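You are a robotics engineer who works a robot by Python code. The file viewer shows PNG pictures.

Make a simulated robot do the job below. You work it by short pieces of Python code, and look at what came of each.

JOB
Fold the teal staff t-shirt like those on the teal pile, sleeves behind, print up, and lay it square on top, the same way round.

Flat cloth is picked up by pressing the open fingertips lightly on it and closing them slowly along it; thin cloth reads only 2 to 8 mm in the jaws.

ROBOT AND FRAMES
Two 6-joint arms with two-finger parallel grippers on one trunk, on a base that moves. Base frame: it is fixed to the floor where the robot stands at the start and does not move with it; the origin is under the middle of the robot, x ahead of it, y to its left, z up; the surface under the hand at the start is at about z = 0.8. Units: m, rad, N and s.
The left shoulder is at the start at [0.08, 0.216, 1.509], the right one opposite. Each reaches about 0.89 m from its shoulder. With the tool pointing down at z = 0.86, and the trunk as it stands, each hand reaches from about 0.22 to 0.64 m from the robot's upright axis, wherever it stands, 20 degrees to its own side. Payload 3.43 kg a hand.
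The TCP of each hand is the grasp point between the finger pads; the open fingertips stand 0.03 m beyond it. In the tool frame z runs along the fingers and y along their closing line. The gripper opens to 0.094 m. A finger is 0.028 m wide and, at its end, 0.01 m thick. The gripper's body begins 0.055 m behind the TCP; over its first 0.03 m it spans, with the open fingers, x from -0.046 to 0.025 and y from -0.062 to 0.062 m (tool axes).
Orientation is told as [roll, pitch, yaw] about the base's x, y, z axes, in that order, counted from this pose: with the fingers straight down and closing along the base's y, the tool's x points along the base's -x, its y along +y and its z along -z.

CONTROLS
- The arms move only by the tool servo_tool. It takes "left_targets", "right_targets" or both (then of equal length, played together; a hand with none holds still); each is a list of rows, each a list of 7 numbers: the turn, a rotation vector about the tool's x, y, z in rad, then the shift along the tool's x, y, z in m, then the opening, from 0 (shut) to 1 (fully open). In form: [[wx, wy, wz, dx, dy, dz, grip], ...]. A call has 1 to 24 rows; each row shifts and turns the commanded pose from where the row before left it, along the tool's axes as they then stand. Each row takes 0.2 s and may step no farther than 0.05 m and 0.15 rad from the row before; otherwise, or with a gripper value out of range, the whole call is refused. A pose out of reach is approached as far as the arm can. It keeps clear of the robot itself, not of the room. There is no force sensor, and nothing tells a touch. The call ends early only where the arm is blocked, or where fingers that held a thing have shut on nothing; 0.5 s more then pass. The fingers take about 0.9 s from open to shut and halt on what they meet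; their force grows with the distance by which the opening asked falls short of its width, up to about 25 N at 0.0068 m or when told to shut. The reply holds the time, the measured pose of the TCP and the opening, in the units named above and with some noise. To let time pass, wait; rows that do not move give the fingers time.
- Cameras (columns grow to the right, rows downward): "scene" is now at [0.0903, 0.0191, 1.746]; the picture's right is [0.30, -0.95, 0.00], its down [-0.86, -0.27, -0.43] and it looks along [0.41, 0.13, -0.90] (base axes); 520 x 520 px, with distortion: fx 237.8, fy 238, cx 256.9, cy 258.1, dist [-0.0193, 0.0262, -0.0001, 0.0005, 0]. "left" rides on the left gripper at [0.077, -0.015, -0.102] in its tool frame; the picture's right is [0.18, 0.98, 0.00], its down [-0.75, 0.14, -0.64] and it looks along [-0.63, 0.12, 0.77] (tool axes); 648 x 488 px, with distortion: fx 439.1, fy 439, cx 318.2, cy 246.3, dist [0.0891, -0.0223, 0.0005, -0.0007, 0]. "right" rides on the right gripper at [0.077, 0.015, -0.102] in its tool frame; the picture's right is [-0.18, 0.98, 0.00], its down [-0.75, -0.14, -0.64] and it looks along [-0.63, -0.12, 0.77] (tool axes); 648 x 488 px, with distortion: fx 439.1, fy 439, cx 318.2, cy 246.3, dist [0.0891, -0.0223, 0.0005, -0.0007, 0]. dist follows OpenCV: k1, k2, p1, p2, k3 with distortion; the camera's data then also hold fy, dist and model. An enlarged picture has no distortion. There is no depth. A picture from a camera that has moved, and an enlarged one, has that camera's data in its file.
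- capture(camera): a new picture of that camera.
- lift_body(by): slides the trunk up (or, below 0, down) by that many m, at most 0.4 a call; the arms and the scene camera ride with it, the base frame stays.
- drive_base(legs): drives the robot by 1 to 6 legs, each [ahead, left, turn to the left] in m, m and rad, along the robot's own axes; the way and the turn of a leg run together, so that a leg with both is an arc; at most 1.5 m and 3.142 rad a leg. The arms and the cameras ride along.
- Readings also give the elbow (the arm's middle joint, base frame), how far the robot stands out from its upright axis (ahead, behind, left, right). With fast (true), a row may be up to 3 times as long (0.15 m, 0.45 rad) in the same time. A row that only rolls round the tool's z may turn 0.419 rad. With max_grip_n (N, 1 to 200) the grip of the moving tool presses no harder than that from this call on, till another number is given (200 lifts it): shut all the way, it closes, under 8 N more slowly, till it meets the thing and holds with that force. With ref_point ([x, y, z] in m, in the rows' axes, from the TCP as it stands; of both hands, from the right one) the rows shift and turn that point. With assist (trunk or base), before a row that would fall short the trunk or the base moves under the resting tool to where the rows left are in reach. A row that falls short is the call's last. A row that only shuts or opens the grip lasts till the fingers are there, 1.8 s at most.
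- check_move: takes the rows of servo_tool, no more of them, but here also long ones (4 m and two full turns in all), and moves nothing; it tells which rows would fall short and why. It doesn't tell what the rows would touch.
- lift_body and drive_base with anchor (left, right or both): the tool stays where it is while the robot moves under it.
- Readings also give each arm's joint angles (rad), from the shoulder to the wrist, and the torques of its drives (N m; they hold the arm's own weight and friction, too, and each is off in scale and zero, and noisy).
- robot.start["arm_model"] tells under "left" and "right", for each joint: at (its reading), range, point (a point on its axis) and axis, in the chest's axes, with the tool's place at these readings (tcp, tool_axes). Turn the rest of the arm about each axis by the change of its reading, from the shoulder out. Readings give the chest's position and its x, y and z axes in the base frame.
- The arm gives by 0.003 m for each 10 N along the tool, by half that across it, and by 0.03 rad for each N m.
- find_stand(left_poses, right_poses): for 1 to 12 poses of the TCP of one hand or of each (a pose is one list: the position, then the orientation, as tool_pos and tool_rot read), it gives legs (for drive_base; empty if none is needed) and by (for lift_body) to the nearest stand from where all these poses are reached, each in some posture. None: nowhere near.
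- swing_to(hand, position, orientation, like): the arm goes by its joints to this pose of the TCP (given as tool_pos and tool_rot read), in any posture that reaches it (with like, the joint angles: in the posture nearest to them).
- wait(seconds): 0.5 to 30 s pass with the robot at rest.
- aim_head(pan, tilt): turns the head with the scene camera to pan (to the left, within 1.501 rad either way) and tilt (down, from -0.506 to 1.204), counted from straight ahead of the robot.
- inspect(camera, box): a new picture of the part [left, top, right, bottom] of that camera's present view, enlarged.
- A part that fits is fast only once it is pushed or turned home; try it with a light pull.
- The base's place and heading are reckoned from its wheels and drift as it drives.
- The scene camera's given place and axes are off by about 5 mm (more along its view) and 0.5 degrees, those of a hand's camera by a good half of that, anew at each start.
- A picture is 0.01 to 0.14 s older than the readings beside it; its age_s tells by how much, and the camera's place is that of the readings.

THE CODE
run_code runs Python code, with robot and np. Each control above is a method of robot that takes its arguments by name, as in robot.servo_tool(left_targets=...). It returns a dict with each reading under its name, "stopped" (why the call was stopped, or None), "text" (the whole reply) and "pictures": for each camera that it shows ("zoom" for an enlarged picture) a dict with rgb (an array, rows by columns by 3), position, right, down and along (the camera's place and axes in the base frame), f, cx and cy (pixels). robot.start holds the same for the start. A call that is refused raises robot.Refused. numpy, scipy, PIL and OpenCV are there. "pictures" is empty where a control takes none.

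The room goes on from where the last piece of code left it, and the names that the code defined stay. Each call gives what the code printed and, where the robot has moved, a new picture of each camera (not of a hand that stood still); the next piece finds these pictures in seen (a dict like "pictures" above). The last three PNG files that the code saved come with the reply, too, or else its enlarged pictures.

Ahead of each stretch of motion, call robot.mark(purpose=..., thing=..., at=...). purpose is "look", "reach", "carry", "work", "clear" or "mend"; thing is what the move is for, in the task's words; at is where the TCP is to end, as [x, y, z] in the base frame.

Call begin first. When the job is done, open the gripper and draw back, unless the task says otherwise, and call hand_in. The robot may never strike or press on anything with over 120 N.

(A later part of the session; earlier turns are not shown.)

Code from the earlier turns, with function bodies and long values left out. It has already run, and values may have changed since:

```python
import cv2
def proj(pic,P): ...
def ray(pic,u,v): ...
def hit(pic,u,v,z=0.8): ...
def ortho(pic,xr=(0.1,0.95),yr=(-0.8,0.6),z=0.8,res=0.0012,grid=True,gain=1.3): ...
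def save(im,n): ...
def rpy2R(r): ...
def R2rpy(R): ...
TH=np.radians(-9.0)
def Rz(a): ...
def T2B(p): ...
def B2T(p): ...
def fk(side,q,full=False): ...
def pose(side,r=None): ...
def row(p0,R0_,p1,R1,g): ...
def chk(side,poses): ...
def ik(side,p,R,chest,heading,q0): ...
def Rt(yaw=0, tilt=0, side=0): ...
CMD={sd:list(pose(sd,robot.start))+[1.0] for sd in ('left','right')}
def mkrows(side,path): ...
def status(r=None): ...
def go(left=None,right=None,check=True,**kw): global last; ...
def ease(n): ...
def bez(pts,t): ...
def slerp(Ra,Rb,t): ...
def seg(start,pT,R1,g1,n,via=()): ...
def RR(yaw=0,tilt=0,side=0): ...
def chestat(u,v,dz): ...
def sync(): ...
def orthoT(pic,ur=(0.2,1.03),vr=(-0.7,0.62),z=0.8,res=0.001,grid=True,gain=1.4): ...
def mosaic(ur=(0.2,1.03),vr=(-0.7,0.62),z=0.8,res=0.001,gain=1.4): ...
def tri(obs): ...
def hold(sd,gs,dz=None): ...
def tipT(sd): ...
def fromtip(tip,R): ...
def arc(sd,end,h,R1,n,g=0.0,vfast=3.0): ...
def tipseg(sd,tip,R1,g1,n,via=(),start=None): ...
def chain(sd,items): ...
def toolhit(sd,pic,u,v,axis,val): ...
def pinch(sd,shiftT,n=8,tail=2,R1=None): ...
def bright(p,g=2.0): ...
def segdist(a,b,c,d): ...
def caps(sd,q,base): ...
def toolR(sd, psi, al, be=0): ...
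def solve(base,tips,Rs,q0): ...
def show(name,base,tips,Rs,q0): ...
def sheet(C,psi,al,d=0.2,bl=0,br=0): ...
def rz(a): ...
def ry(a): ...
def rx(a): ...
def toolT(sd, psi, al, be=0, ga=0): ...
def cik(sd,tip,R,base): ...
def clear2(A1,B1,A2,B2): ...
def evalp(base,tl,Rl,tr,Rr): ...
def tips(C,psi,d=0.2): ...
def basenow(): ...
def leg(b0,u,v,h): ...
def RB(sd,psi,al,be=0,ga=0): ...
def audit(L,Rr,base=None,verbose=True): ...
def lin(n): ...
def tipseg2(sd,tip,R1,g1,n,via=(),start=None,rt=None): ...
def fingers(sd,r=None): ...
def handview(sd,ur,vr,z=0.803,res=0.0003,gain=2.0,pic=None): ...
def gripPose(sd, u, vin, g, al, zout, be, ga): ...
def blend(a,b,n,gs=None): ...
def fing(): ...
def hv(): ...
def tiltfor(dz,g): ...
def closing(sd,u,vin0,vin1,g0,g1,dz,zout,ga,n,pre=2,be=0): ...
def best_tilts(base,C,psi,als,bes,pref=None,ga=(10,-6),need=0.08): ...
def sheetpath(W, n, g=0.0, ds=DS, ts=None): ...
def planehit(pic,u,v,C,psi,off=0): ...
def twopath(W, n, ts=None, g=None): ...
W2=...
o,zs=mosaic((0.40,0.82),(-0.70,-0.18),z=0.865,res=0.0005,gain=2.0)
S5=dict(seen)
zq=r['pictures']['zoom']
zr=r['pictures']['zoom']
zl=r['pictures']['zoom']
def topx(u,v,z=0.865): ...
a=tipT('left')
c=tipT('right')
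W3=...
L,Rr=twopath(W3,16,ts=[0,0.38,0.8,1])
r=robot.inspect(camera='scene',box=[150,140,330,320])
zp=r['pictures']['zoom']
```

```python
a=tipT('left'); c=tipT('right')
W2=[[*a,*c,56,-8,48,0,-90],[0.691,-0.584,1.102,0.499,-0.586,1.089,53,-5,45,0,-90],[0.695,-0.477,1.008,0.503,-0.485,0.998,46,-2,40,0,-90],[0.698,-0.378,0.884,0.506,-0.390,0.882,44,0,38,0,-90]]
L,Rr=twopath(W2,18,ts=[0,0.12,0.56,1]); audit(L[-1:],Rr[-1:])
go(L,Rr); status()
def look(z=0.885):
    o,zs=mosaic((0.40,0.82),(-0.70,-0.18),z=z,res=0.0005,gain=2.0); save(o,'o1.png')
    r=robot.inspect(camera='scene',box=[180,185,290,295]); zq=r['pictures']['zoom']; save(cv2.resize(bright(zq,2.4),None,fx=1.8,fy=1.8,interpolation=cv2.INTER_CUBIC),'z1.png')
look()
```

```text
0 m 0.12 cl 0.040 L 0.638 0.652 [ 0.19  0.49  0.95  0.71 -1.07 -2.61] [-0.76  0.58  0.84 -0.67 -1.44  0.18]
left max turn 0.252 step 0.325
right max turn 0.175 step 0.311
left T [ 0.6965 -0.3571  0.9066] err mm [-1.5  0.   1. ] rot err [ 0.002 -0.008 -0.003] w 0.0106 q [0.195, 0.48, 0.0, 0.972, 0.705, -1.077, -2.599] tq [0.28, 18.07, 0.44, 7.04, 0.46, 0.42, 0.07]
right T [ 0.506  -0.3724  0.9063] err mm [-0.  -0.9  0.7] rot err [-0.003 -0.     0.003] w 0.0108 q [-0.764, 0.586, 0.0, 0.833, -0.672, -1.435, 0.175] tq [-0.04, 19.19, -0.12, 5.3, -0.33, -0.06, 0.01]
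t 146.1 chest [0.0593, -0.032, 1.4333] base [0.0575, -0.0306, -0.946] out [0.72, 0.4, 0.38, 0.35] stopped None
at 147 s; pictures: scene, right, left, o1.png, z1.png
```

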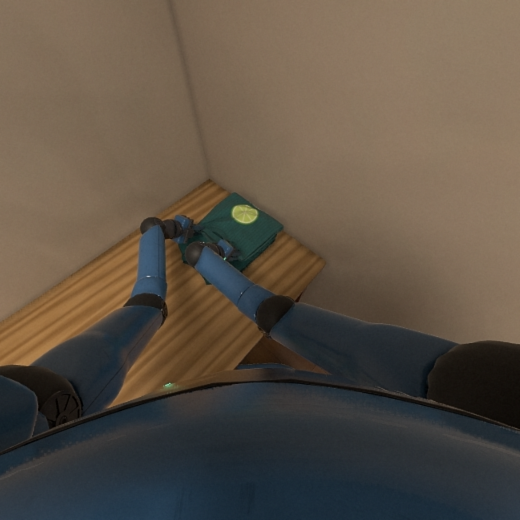

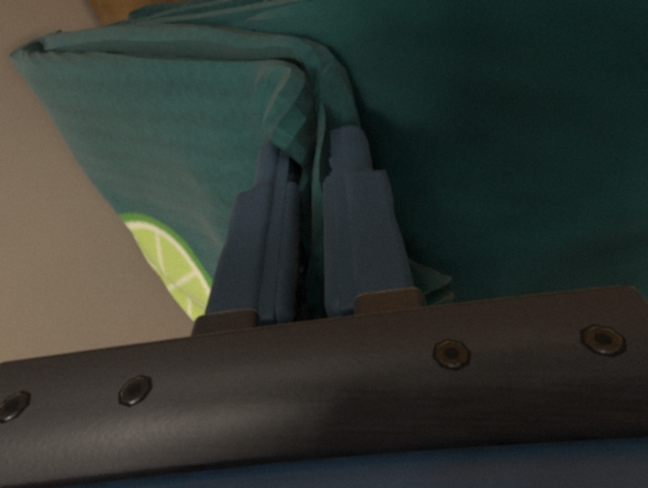

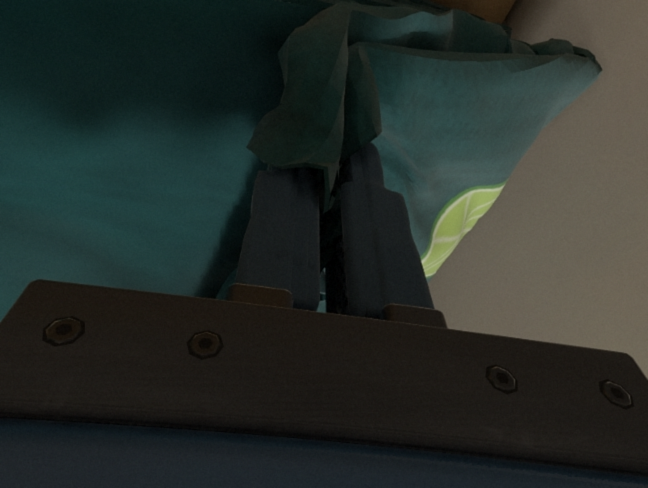

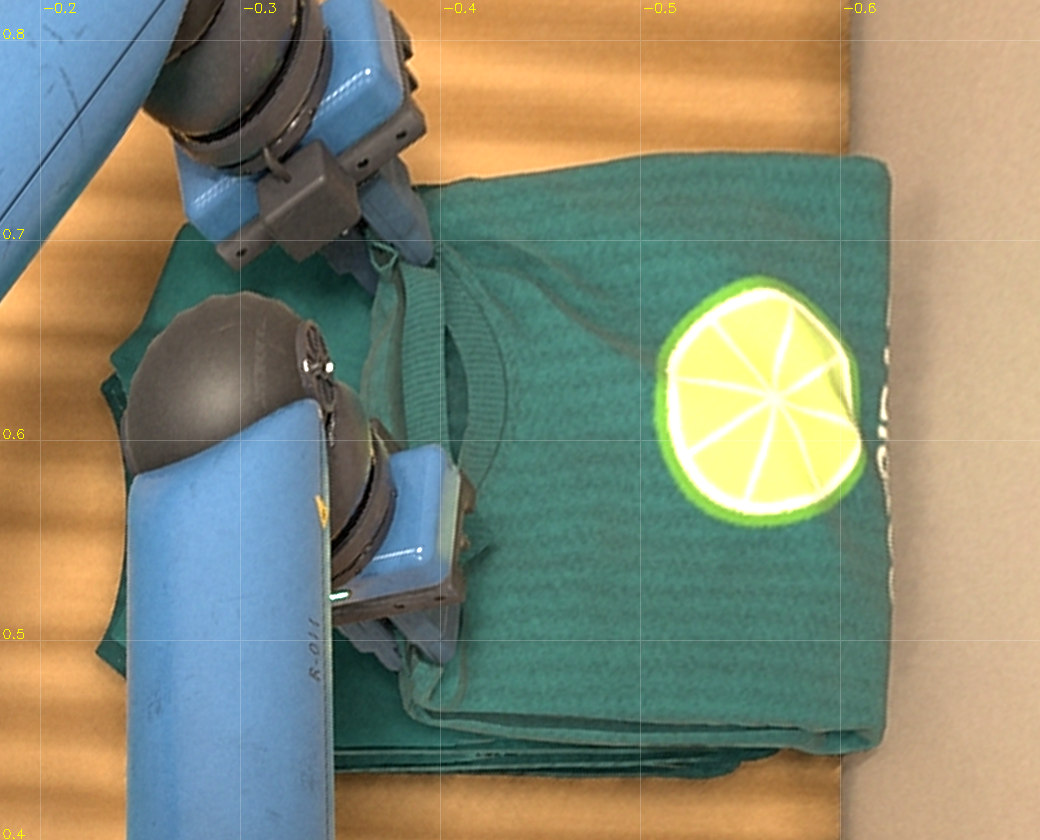

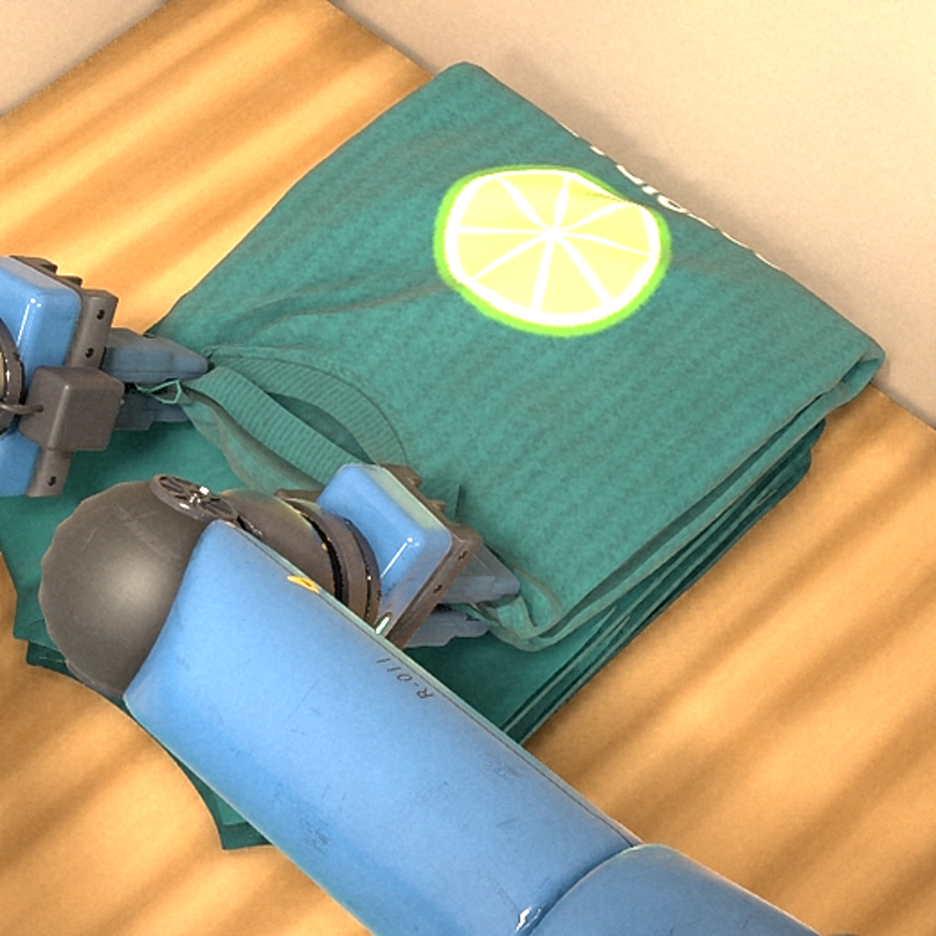

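```python
robot.mark(purpose='clear',thing='shoulders and hem of the t-shirt',at=list(T2B([0.60,-0.32,0.95])))
a=tipT('left'); c=tipT('right'); RLp=CMD['left'][1]; RRp=CMD['right'][1]
L=chain('left',[(a+[0,0.001,0.001],RLp,0.46,5),(a+[0,0.048,0.040],RB('left',-90,32,0,10),0.5,6,[a+[0,0.03,0.018]])])
Rr=chain('right',[(c+[0,0.001,0.002],RRp,0.46,5),(c+[0,0.046,0.042],RB('right',-90,28,0,-6),0.5,6,[c+[0,0.028,0.02]])])
go(L,Rr); status(); look()
```

```text
left T [ 0.6976 -0.3138  0.95  ] err mm [-0.4  0.3  0.6] rot err [ 0.004 -0.003  0.002] w 0.0467 q [0.213, 0.436, 0.0, 1.264, 0.464, -1.391, -2.4] tq [-0.45, 18.24, 0.28, 7.14, 0.57, 0.41, 0.04]
right T [ 0.5052 -0.3314  0.9504] err mm [-0.8 -1.4 -0.1] rot err [ 0.002  0.002 -0.003] w 0.046 q [-0.785, 0.546, 0.0, 1.105, -0.489, -1.642, 0.063] tq [0.13, 19.43, 0.01, 5.58, -0.38, 0.14, -0.04]
t 150.6 chest [0.0597, -0.0323, 1.4333] base [0.0575, -0.0306, -0.946] out [0.7, 0.4, 0.38, 0.35] stopped None
at 152 s; pictures: scene, right, left, o1.png, z1.png
```

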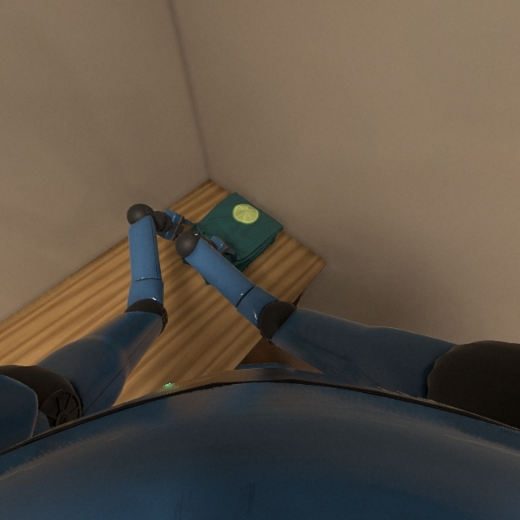

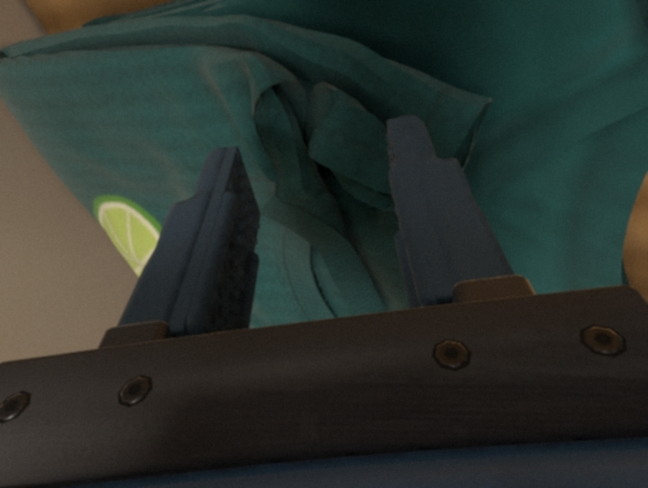

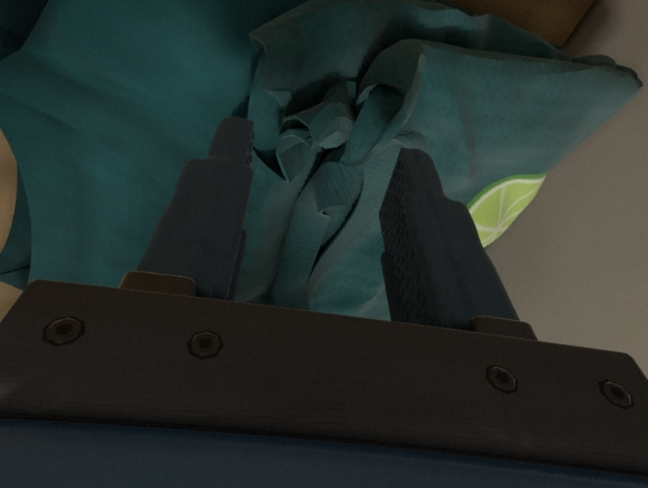

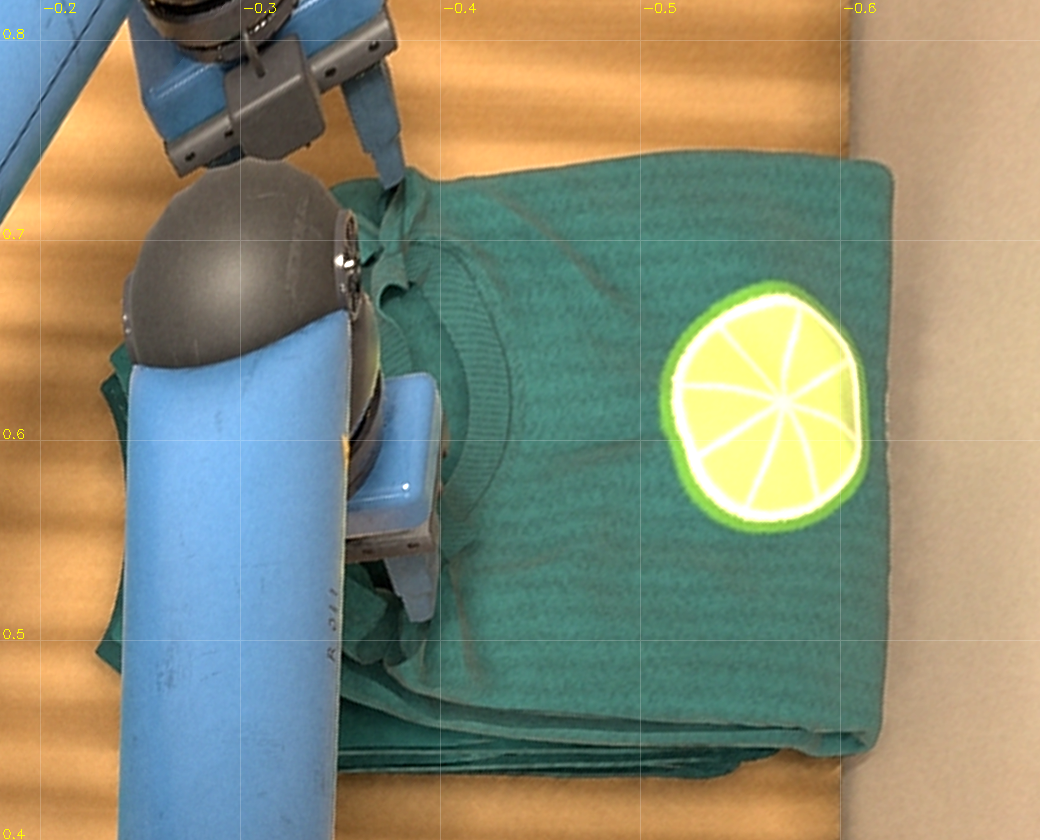

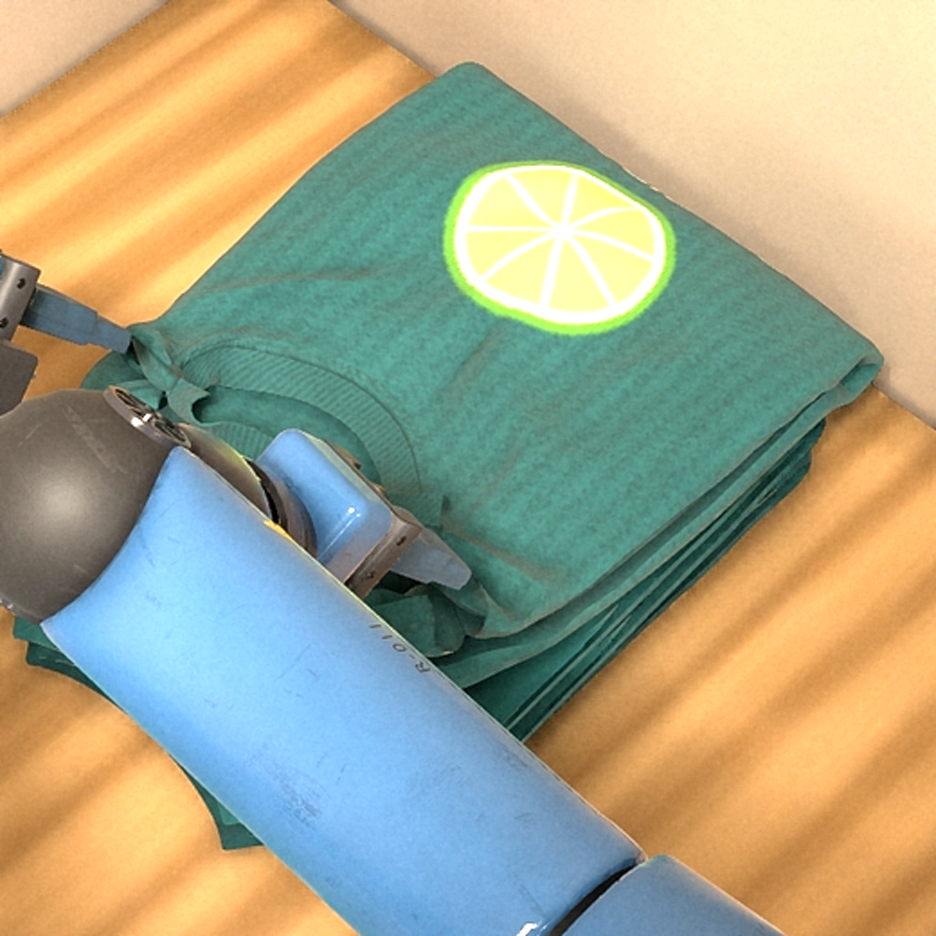

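```python
r=robot.inspect(camera='right',box=[160,20,520,290]); zr=r['pictures']['zoom']; save(cv2.resize(bright(zr,3.2),None,fx=1.6,fy=1.6,interpolation=cv2.INTER_CUBIC),'z2.png')
r=robot.inspect(camera='left',box=[170,10,530,280]); zl=r['pictures']['zoom']; save(cv2.resize(bright(zl,3.8),None,fx=1.6,fy=1.6,interpolation=cv2.INTER_CUBIC),'z3.png')
r=robot.inspect(camera='scene',box=[185,212,250,277]); zq=r['pictures']['zoom']; save(cv2.resize(bright(zq,3.0),None,fx=2,fy=2,interpolation=cv2.INTER_CUBIC),'z1.png')
S6=dict(seen)
```

```text
at 152 s; pictures: z2.png, z3.png, z1.png
```

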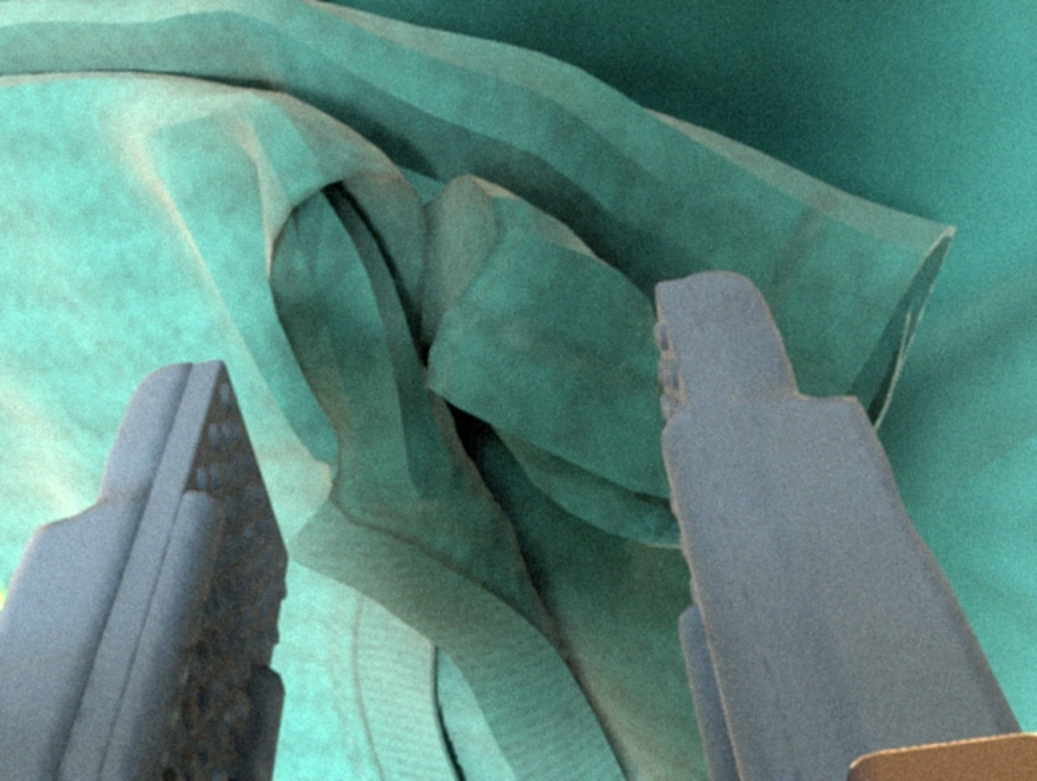

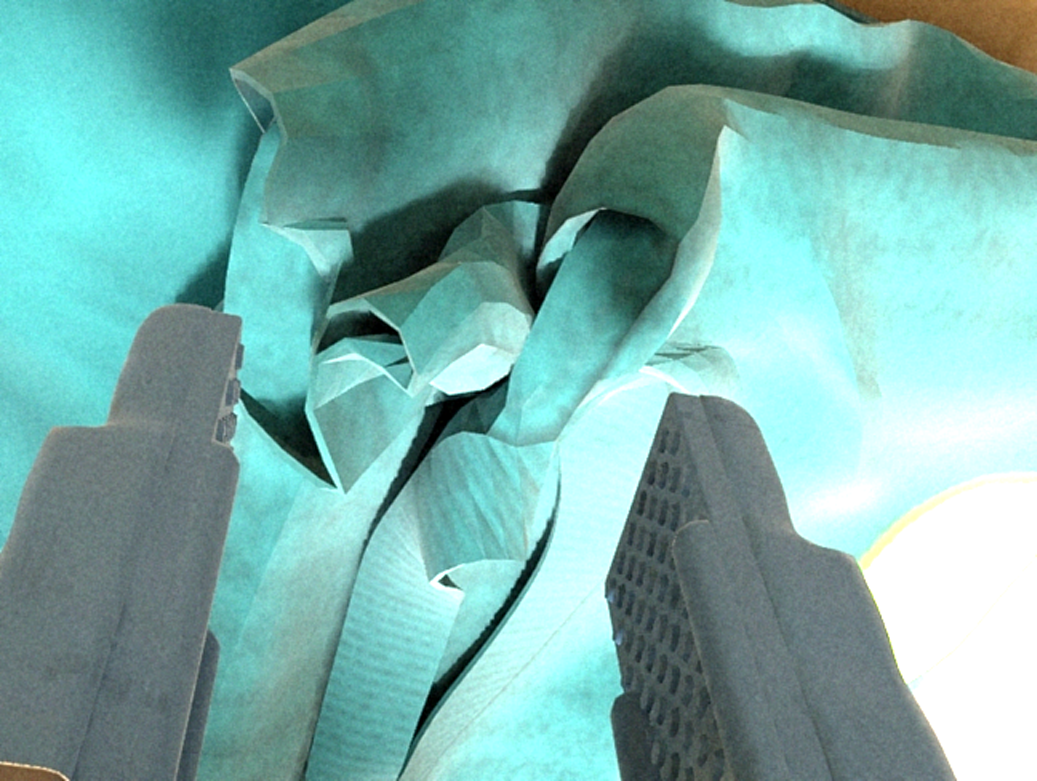

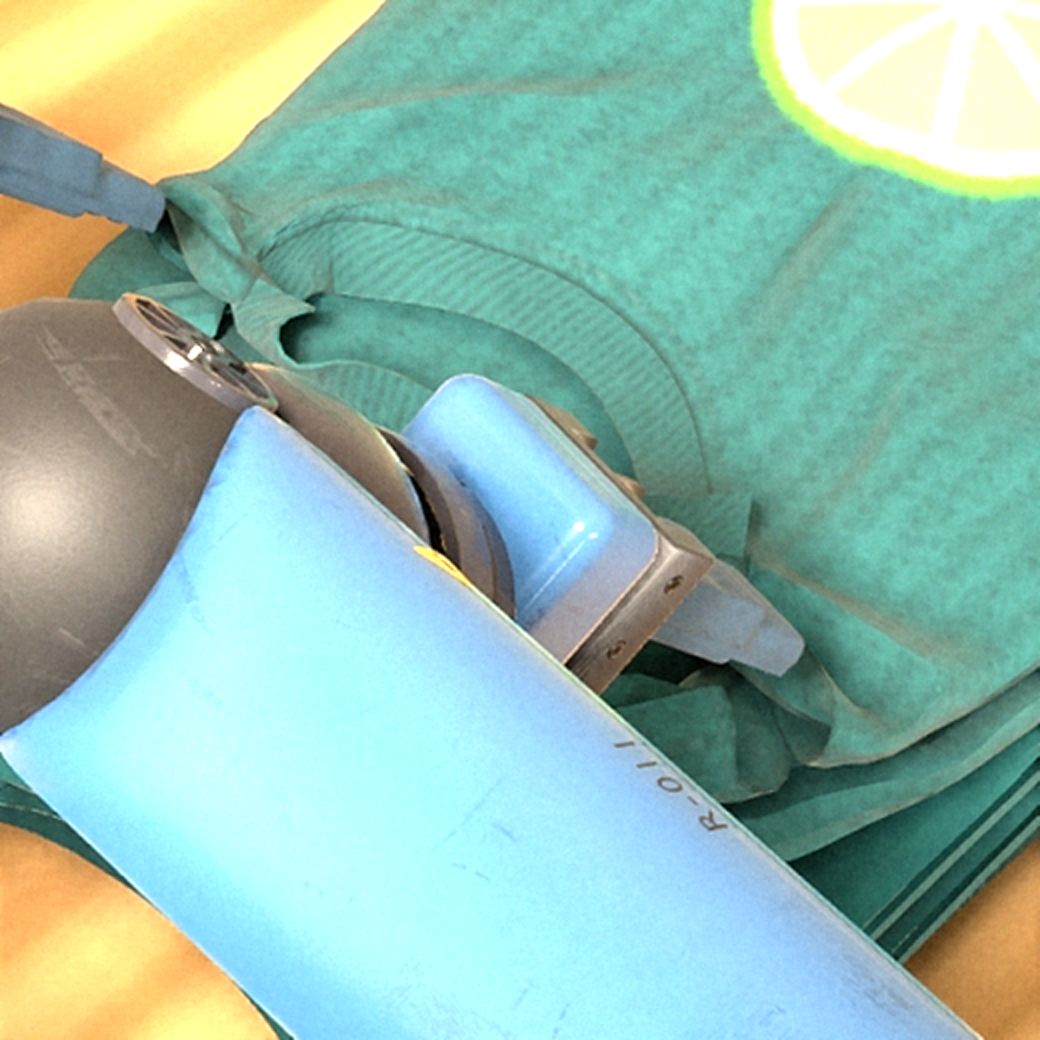

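```python
def t2(n,zh,ph,ps):
    P,e=tri([(zh,ph[0]/1.6,ph[1]/1.6),(zq,ps[0]/2,ps[1]/2)]); print(n,np.round(P,4),e)
t2('near neck',zr,(290,562),(753,494))
t2('near lip edge',zr,(272,262),(832,688))
t2('near lip/band',zr,(332,490),(750,565))
t2('near lip root',zr,(335,185),(828,755))
t2('near hem bunch A',zr,(432,368),(722,686))
t2('near hem bunch B',zr,(490,198),(738,800))
t2('far neck',zl,(465,590),(313,310))
t2('far corner',zl,(725,125),(205,180))
t2('far band',zl,(557,440),(258,275))
t2('far hem bunch',zl,(410,392),(218,335))
t2('far hem bunch2',zl,(530,320),(205,285))
for z in (0.87,0.885):
    save(np.hstack([handview('left',(0.62,0.76),(-0.44,-0.28),z=z,pic=zl,res=0.00025,gain=3.8),handview('right',(0.44,0.58),(-0.44,-0.28),z=z,pic=zr,res=0.00025,gain=3.2)]),'o%d.png'%(z*1000))
```

```text
near neck [ 0.55   -0.4134  0.8939] [array([ -6.1, -10.3]), array([-6.7, -2.4])]
near lip edge [ 0.4941 -0.3875  0.8947] [array([-0.5, -4.5]), array([-1.5, -1.5])]
near lip/band [ 0.5375 -0.4005  0.8892] [array([-4.2, -8.3]), array([-4.8, -2.1])]
near lip root [ 0.4856 -0.3762  0.8886] [array([ 0. , -8.5]), array([-2.3, -2.9])]
near hem bunch A [ 0.5177 -0.3733  0.8861] [array([-0.5, -2. ]), array([-0.9, -0.5])]
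near hem bunch B [ 0.4909 -0.3526  0.8893] [array([ 0.1, -0.9]), array([-0.2, -0.2])]
far neck [ 0.6588 -0.3722  0.9046] [array([15.3,  0.3]), array([-2. ,  7.9])]
far corner [ 0.7306 -0.3949  0.8833] [array([-7.9,  0.7]), array([ 0.1, -3.5])]
far band [ 0.6845 -0.3767  0.8988] [array([-1.6, -0. ]), array([ 0.1, -0.8])]
far hem bunch [ 0.6847 -0.3589  0.8865] [array([10.1,  0.3]), array([-1.4,  4.7])]
far hem bunch2 [ 0.6995 -0.3694  0.8891] [array([-3.4,  0. ]), array([ 0.3, -1.6])]
at 152 s; pictures: o870.png, o885.png
```

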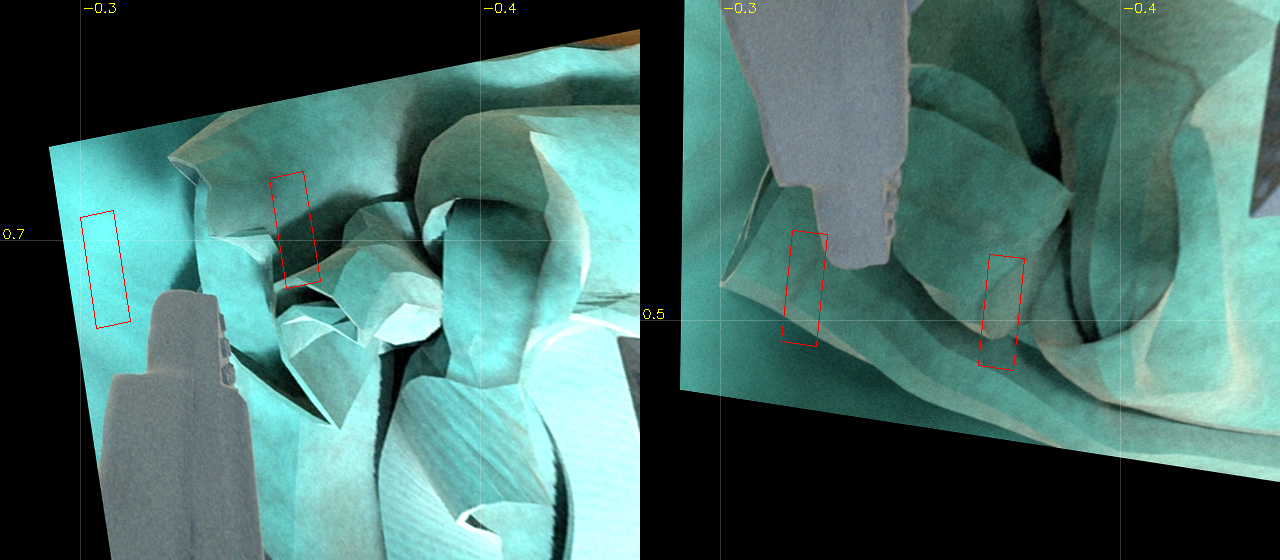

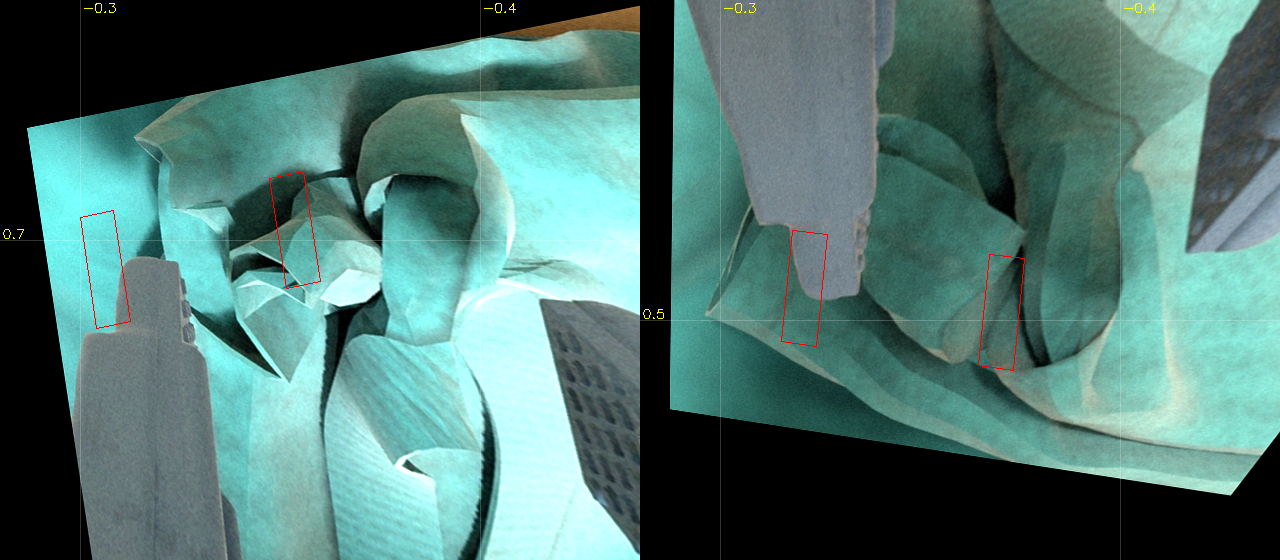

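```python
def gp2(sd,u,vb,zb,g,al,be=0,ga=0,gcmd=None):
    # sheet faces -v; the rear (+v) finger's pad edge at (u,vb,zb)
    Rt_=toolT(sd,-90,al,be,ga); s=1 if sd=='left' else -1
    back=Rt_@np.array([0,-s*g/2,0.0305])
    return (T2B(np.array([u,vb,zb])-back),Rz(TH)@Rt_,(g if gcmd is None else gcmd)/0.094)
robot.mark(purpose='reach',thing='shoulder edges of the t-shirt, print half only',at=list(T2B([0.70,-0.39,0.905])))
A=gp2('left',0.701,-0.3715,0.935,0.048,10); B=gp2('right',0.510,-0.3745,0.935,0.050,10)
L=blend(CMD['left'],A,7); Rr=blend(CMD['right'],B,7); audit(L[-1:],Rr[-1:])
go(L,Rr)
last=robot.lift_body(by=-0.035)
for sd in CMD: CMD[sd][0]=CMD[sd][0]+[0,0,-0.035]
status(); fing()
def hv2(z=0.885,vr=(-0.45,-0.29)):
    zr=robot.inspect(camera='right',box=[160,20,520,290])['pictures']['zoom']; zl=robot.inspect(camera='left',box=[150,20,510,290])['pictures']['zoom']
    save(np.hstack([bright(zl,3.8),bright(zr,3.2)]),'h1.png')
    save(np.hstack([handview('left',(0.62,0.76),vr,z=z,pic=zl,res=0.00025,gain=3.8),handview('right',(0.44,0.58),vr,z=z,pic=zr,res=0.00025,gain=3.2)]),'h2.png')
hv2()
```

```text
0 m 0.08 cl 0.045 L 0.659 0.616 [ 0.    0.81  0.76  0.12 -1.44 -2.37] [-0.56  0.61  1.12 -0.17 -1.69 -0.25]
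left max turn 0.421 step 0.078
right max turn 0.331 step 0.067
left T [ 0.7005 -0.3898  0.9351] err mm [-0.5  0.   0.9] rot err [ 0.003 -0.003  0.001] w 0.0467 q [0.007, 0.801, 0.0, 0.775, 0.12, -1.454, -2.363] tq [-0.17, 22.81, 0.54, 7.11, 0.19, 0.3, 0.03]
right T [ 0.5091 -0.3953  0.9351] err mm [-0.9 -1.5  0.7] rot err [ 0.001 -0.002 -0.002] w 0.049 q [-0.559, 0.613, 0.0, 1.119, -0.169, -1.688, -0.255] tq [-0.77, 19.97, -0.1, 5.67, -0.13, 0.17, -0.02]
t 154.6 chest [0.0591, -0.032, 1.3981] base [0.0576, -0.0306, -0.946] out [0.76, 0.4, 0.32, 0.35] stopped None
left [np.float64(0.8993), np.float64(0.909)] [[0.7005, -0.3671, 0.9002], [0.7006, -0.4229, 0.9099]]
right [np.float64(0.9092), np.float64(0.8991)] [[0.5091, -0.4296, 0.9101], [0.5092, -0.3715, 0.9]]
at 155 s; pictures: scene, right, left, h1.png, h2.png
```

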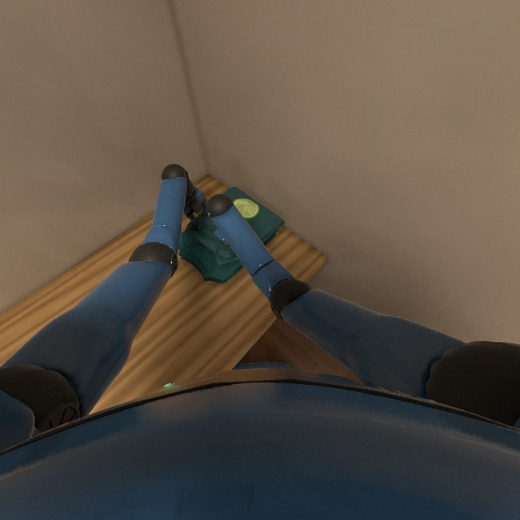

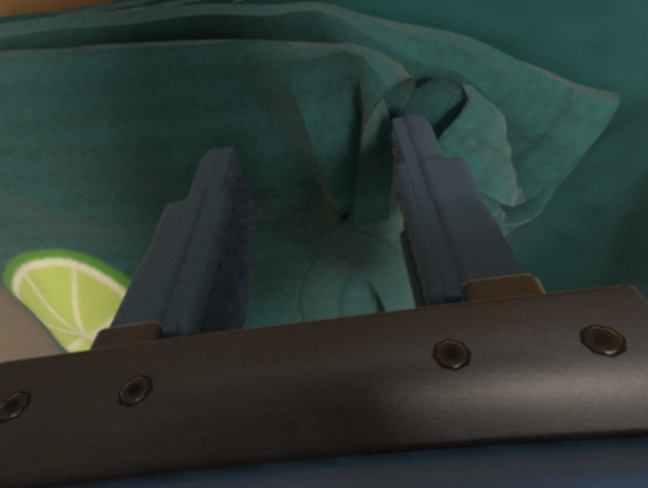

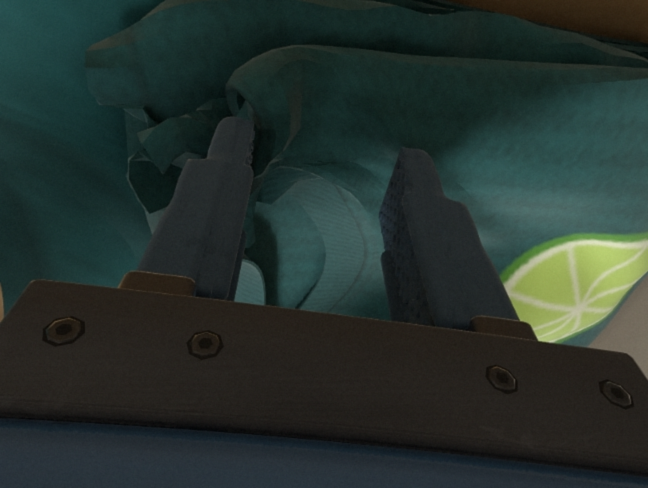

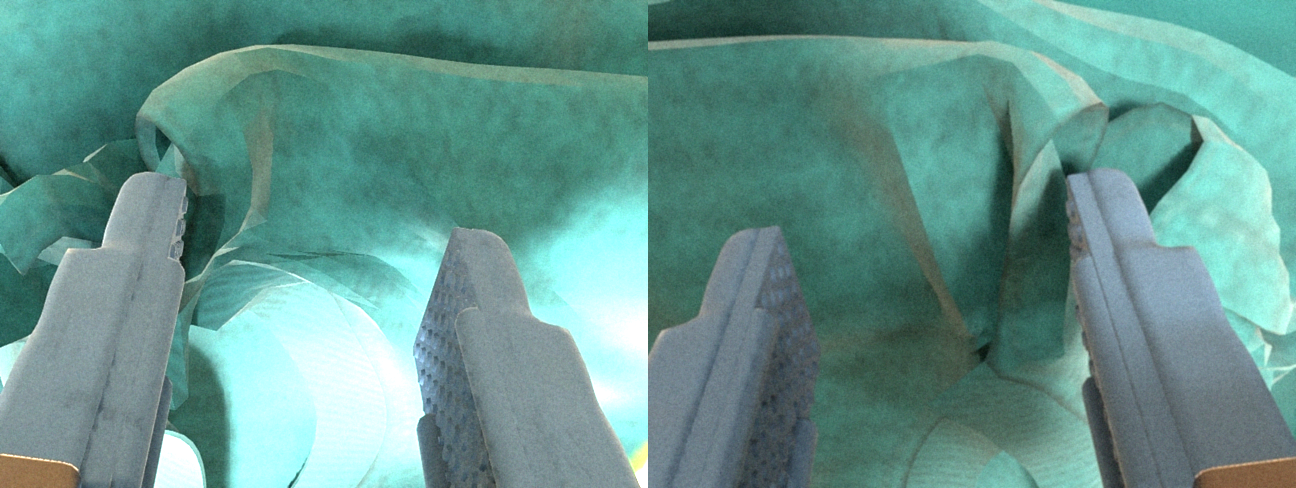

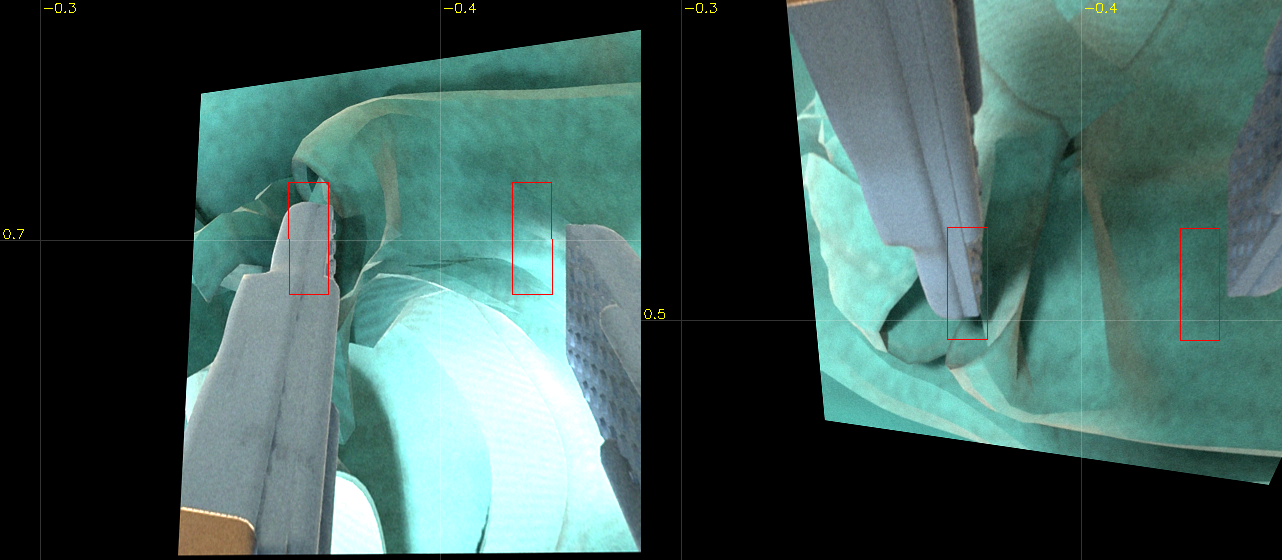

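```python
A=gp2('left',0.702,-0.3680,0.872,0.042,9); B=gp2('right',0.511,-0.3705,0.872,0.044,9)
L=blend(CMD['left'],A,5); Rr=blend(CMD['right'],B,5)
def close2(sd,u,vb,zb,g0,al,n=7):
    gs=list(np.linspace(g0,0.012,n+1)[1:-1])+[0,0,0]; gp=list(np.linspace(g0,0.005,n+1))+[0.005]
    return [gp2(sd,u,vb,zb+1e-4*(i%2),p,al,gcmd=g) for i,(g,p) in enumerate(zip(gs,gp))]
L+=close2('left',0.702,-0.3680,0.872,0.042,9); Rr+=close2('right',0.511,-0.3705,0.872,0.044,9)
go(L,Rr); status(); fing(); hv2(0.875)
```

```text
left T [ 0.7015 -0.3659  0.9038] err mm [-0.5 -0.2  1.3] rot err [-0.002  0.002  0.   ] w 0.0064 q [0.035, 0.75, 0.0, 0.773, 0.119, -1.415, -2.396] tq [0.27, 21.19, 0.38, 6.04, -0.17, 0.03, 0.07]
right T [ 0.5104 -0.3694  0.9029] err mm [-0.6 -1.2  0.4] rot err [-0.005 -0.001 -0.002] w 0.0036 q [-0.602, 0.599, 0.0, 1.044, -0.159, -1.609, -0.197] tq [-0.85, 19.18, 0.13, 5.48, 0.03, -0.09, -0.03]
t 158.4 chest [0.0592, -0.0324, 1.3982] base [0.0575, -0.0306, -0.946] out [0.75, 0.4, 0.32, 0.35] stopped None
left [np.float64(0.8716), np.float64(0.8742)] [[0.7014, -0.3626, 0.8724], [0.7014, -0.3788, 0.875]]
right [np.float64(0.8731), np.float64(0.8709)] [[0.5104, -0.381, 0.8739], [0.5104, -0.3676, 0.8717]]
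at 158 s; pictures: scene, right, left, h1.png, h2.png
```

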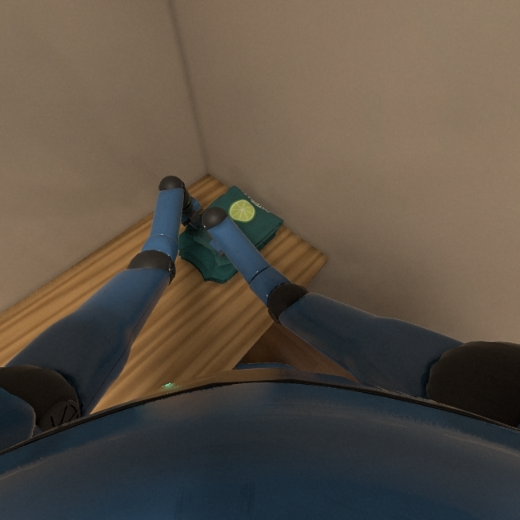

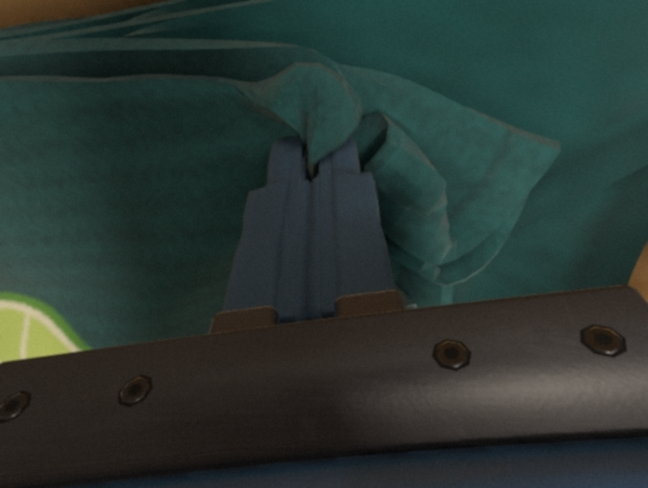

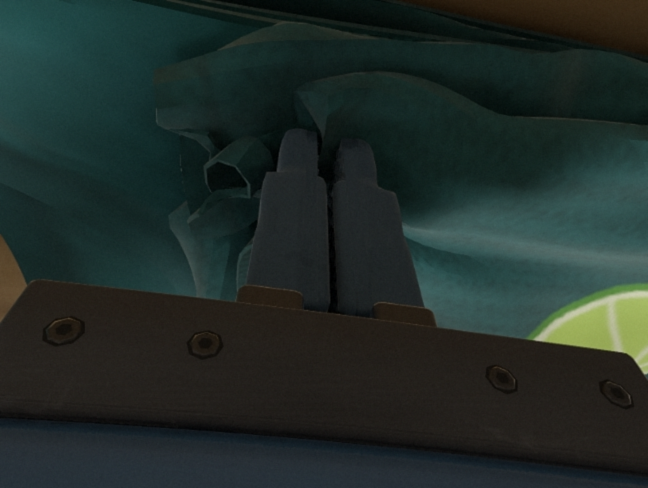

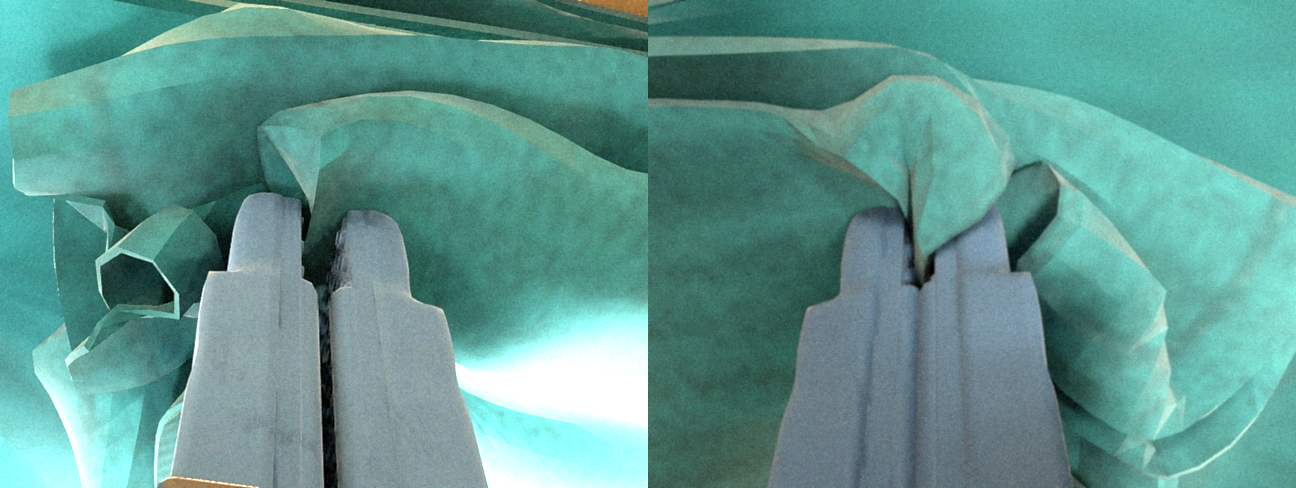

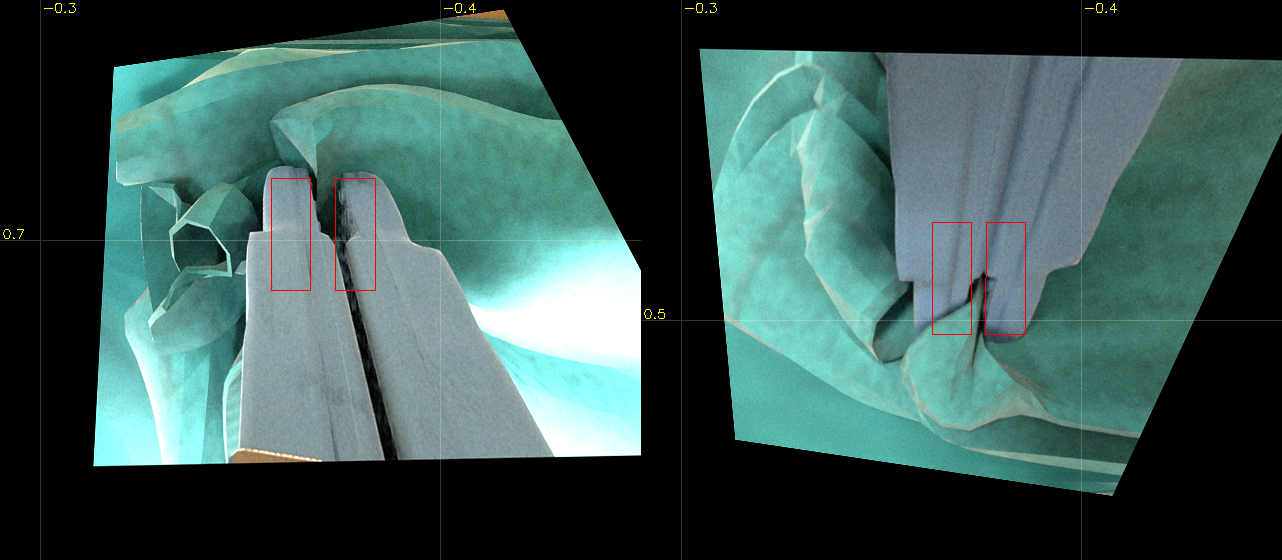

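```python
robot.mark(purpose='work',thing='draw the print half of the t-shirt out to the length of the pile',at=list(T2B([0.60,-0.28,0.90])))
a=tipT('left'); c=tipT('right'); print(a,c)
L=tipseg('left',(0.701,-0.332,0.912),RB('left',-90,30,0,0),0,9,via=[(0.702,-0.366,0.908)])
Rr=tipseg('right',(0.510,-0.336,0.912),RB('right',-90,27,0,0),0,9,via=[(0.511,-0.370,0.908)])
audit(L[-1:],Rr[-1:])
go(L,Rr); status(); look()
```

```text
[ 0.702      -0.370391    0.87288493] [ 0.511      -0.372891    0.87288493]
0 m 0.06 cl 0.026 L 0.588 0.610 [ 0.2   0.47  1.29  0.43 -1.46 -2.53] [-0.79  0.56  1.16 -0.48 -1.7  -0.06]
left max turn 0.367 step 0.060
right max turn 0.314 step 0.058
left T [ 0.7002 -0.3174  0.939 ] err mm [-0.8 -0.4  1. ] rot err [ 0.007 -0.001 -0.004] w 0.0029 q [0.199, 0.468, 0.0, 1.302, 0.424, -1.473, -2.531] tq [-0.38, 18.26, 0.57, 7.08, 0.45, 0.49, 0.07]
right T [ 0.5097 -0.324   0.9389] err mm [-0.3 -1.6  0.2] rot err [-0.    -0.002  0.   ] w 0.0036 q [-0.792, 0.559, 0.0, 1.164, -0.475, -1.703, -0.068] tq [-0.15, 19.0, 0.52, 5.83, -0.33, 0.03, -0.1]
t 160.9 chest [0.0596, -0.0326, 1.398] base [0.0575, -0.0306, -0.946] out [0.68, 0.4, 0.38, 0.35] stopped None
at 161 s; pictures: scene, right, left, o1.png, z1.png
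```

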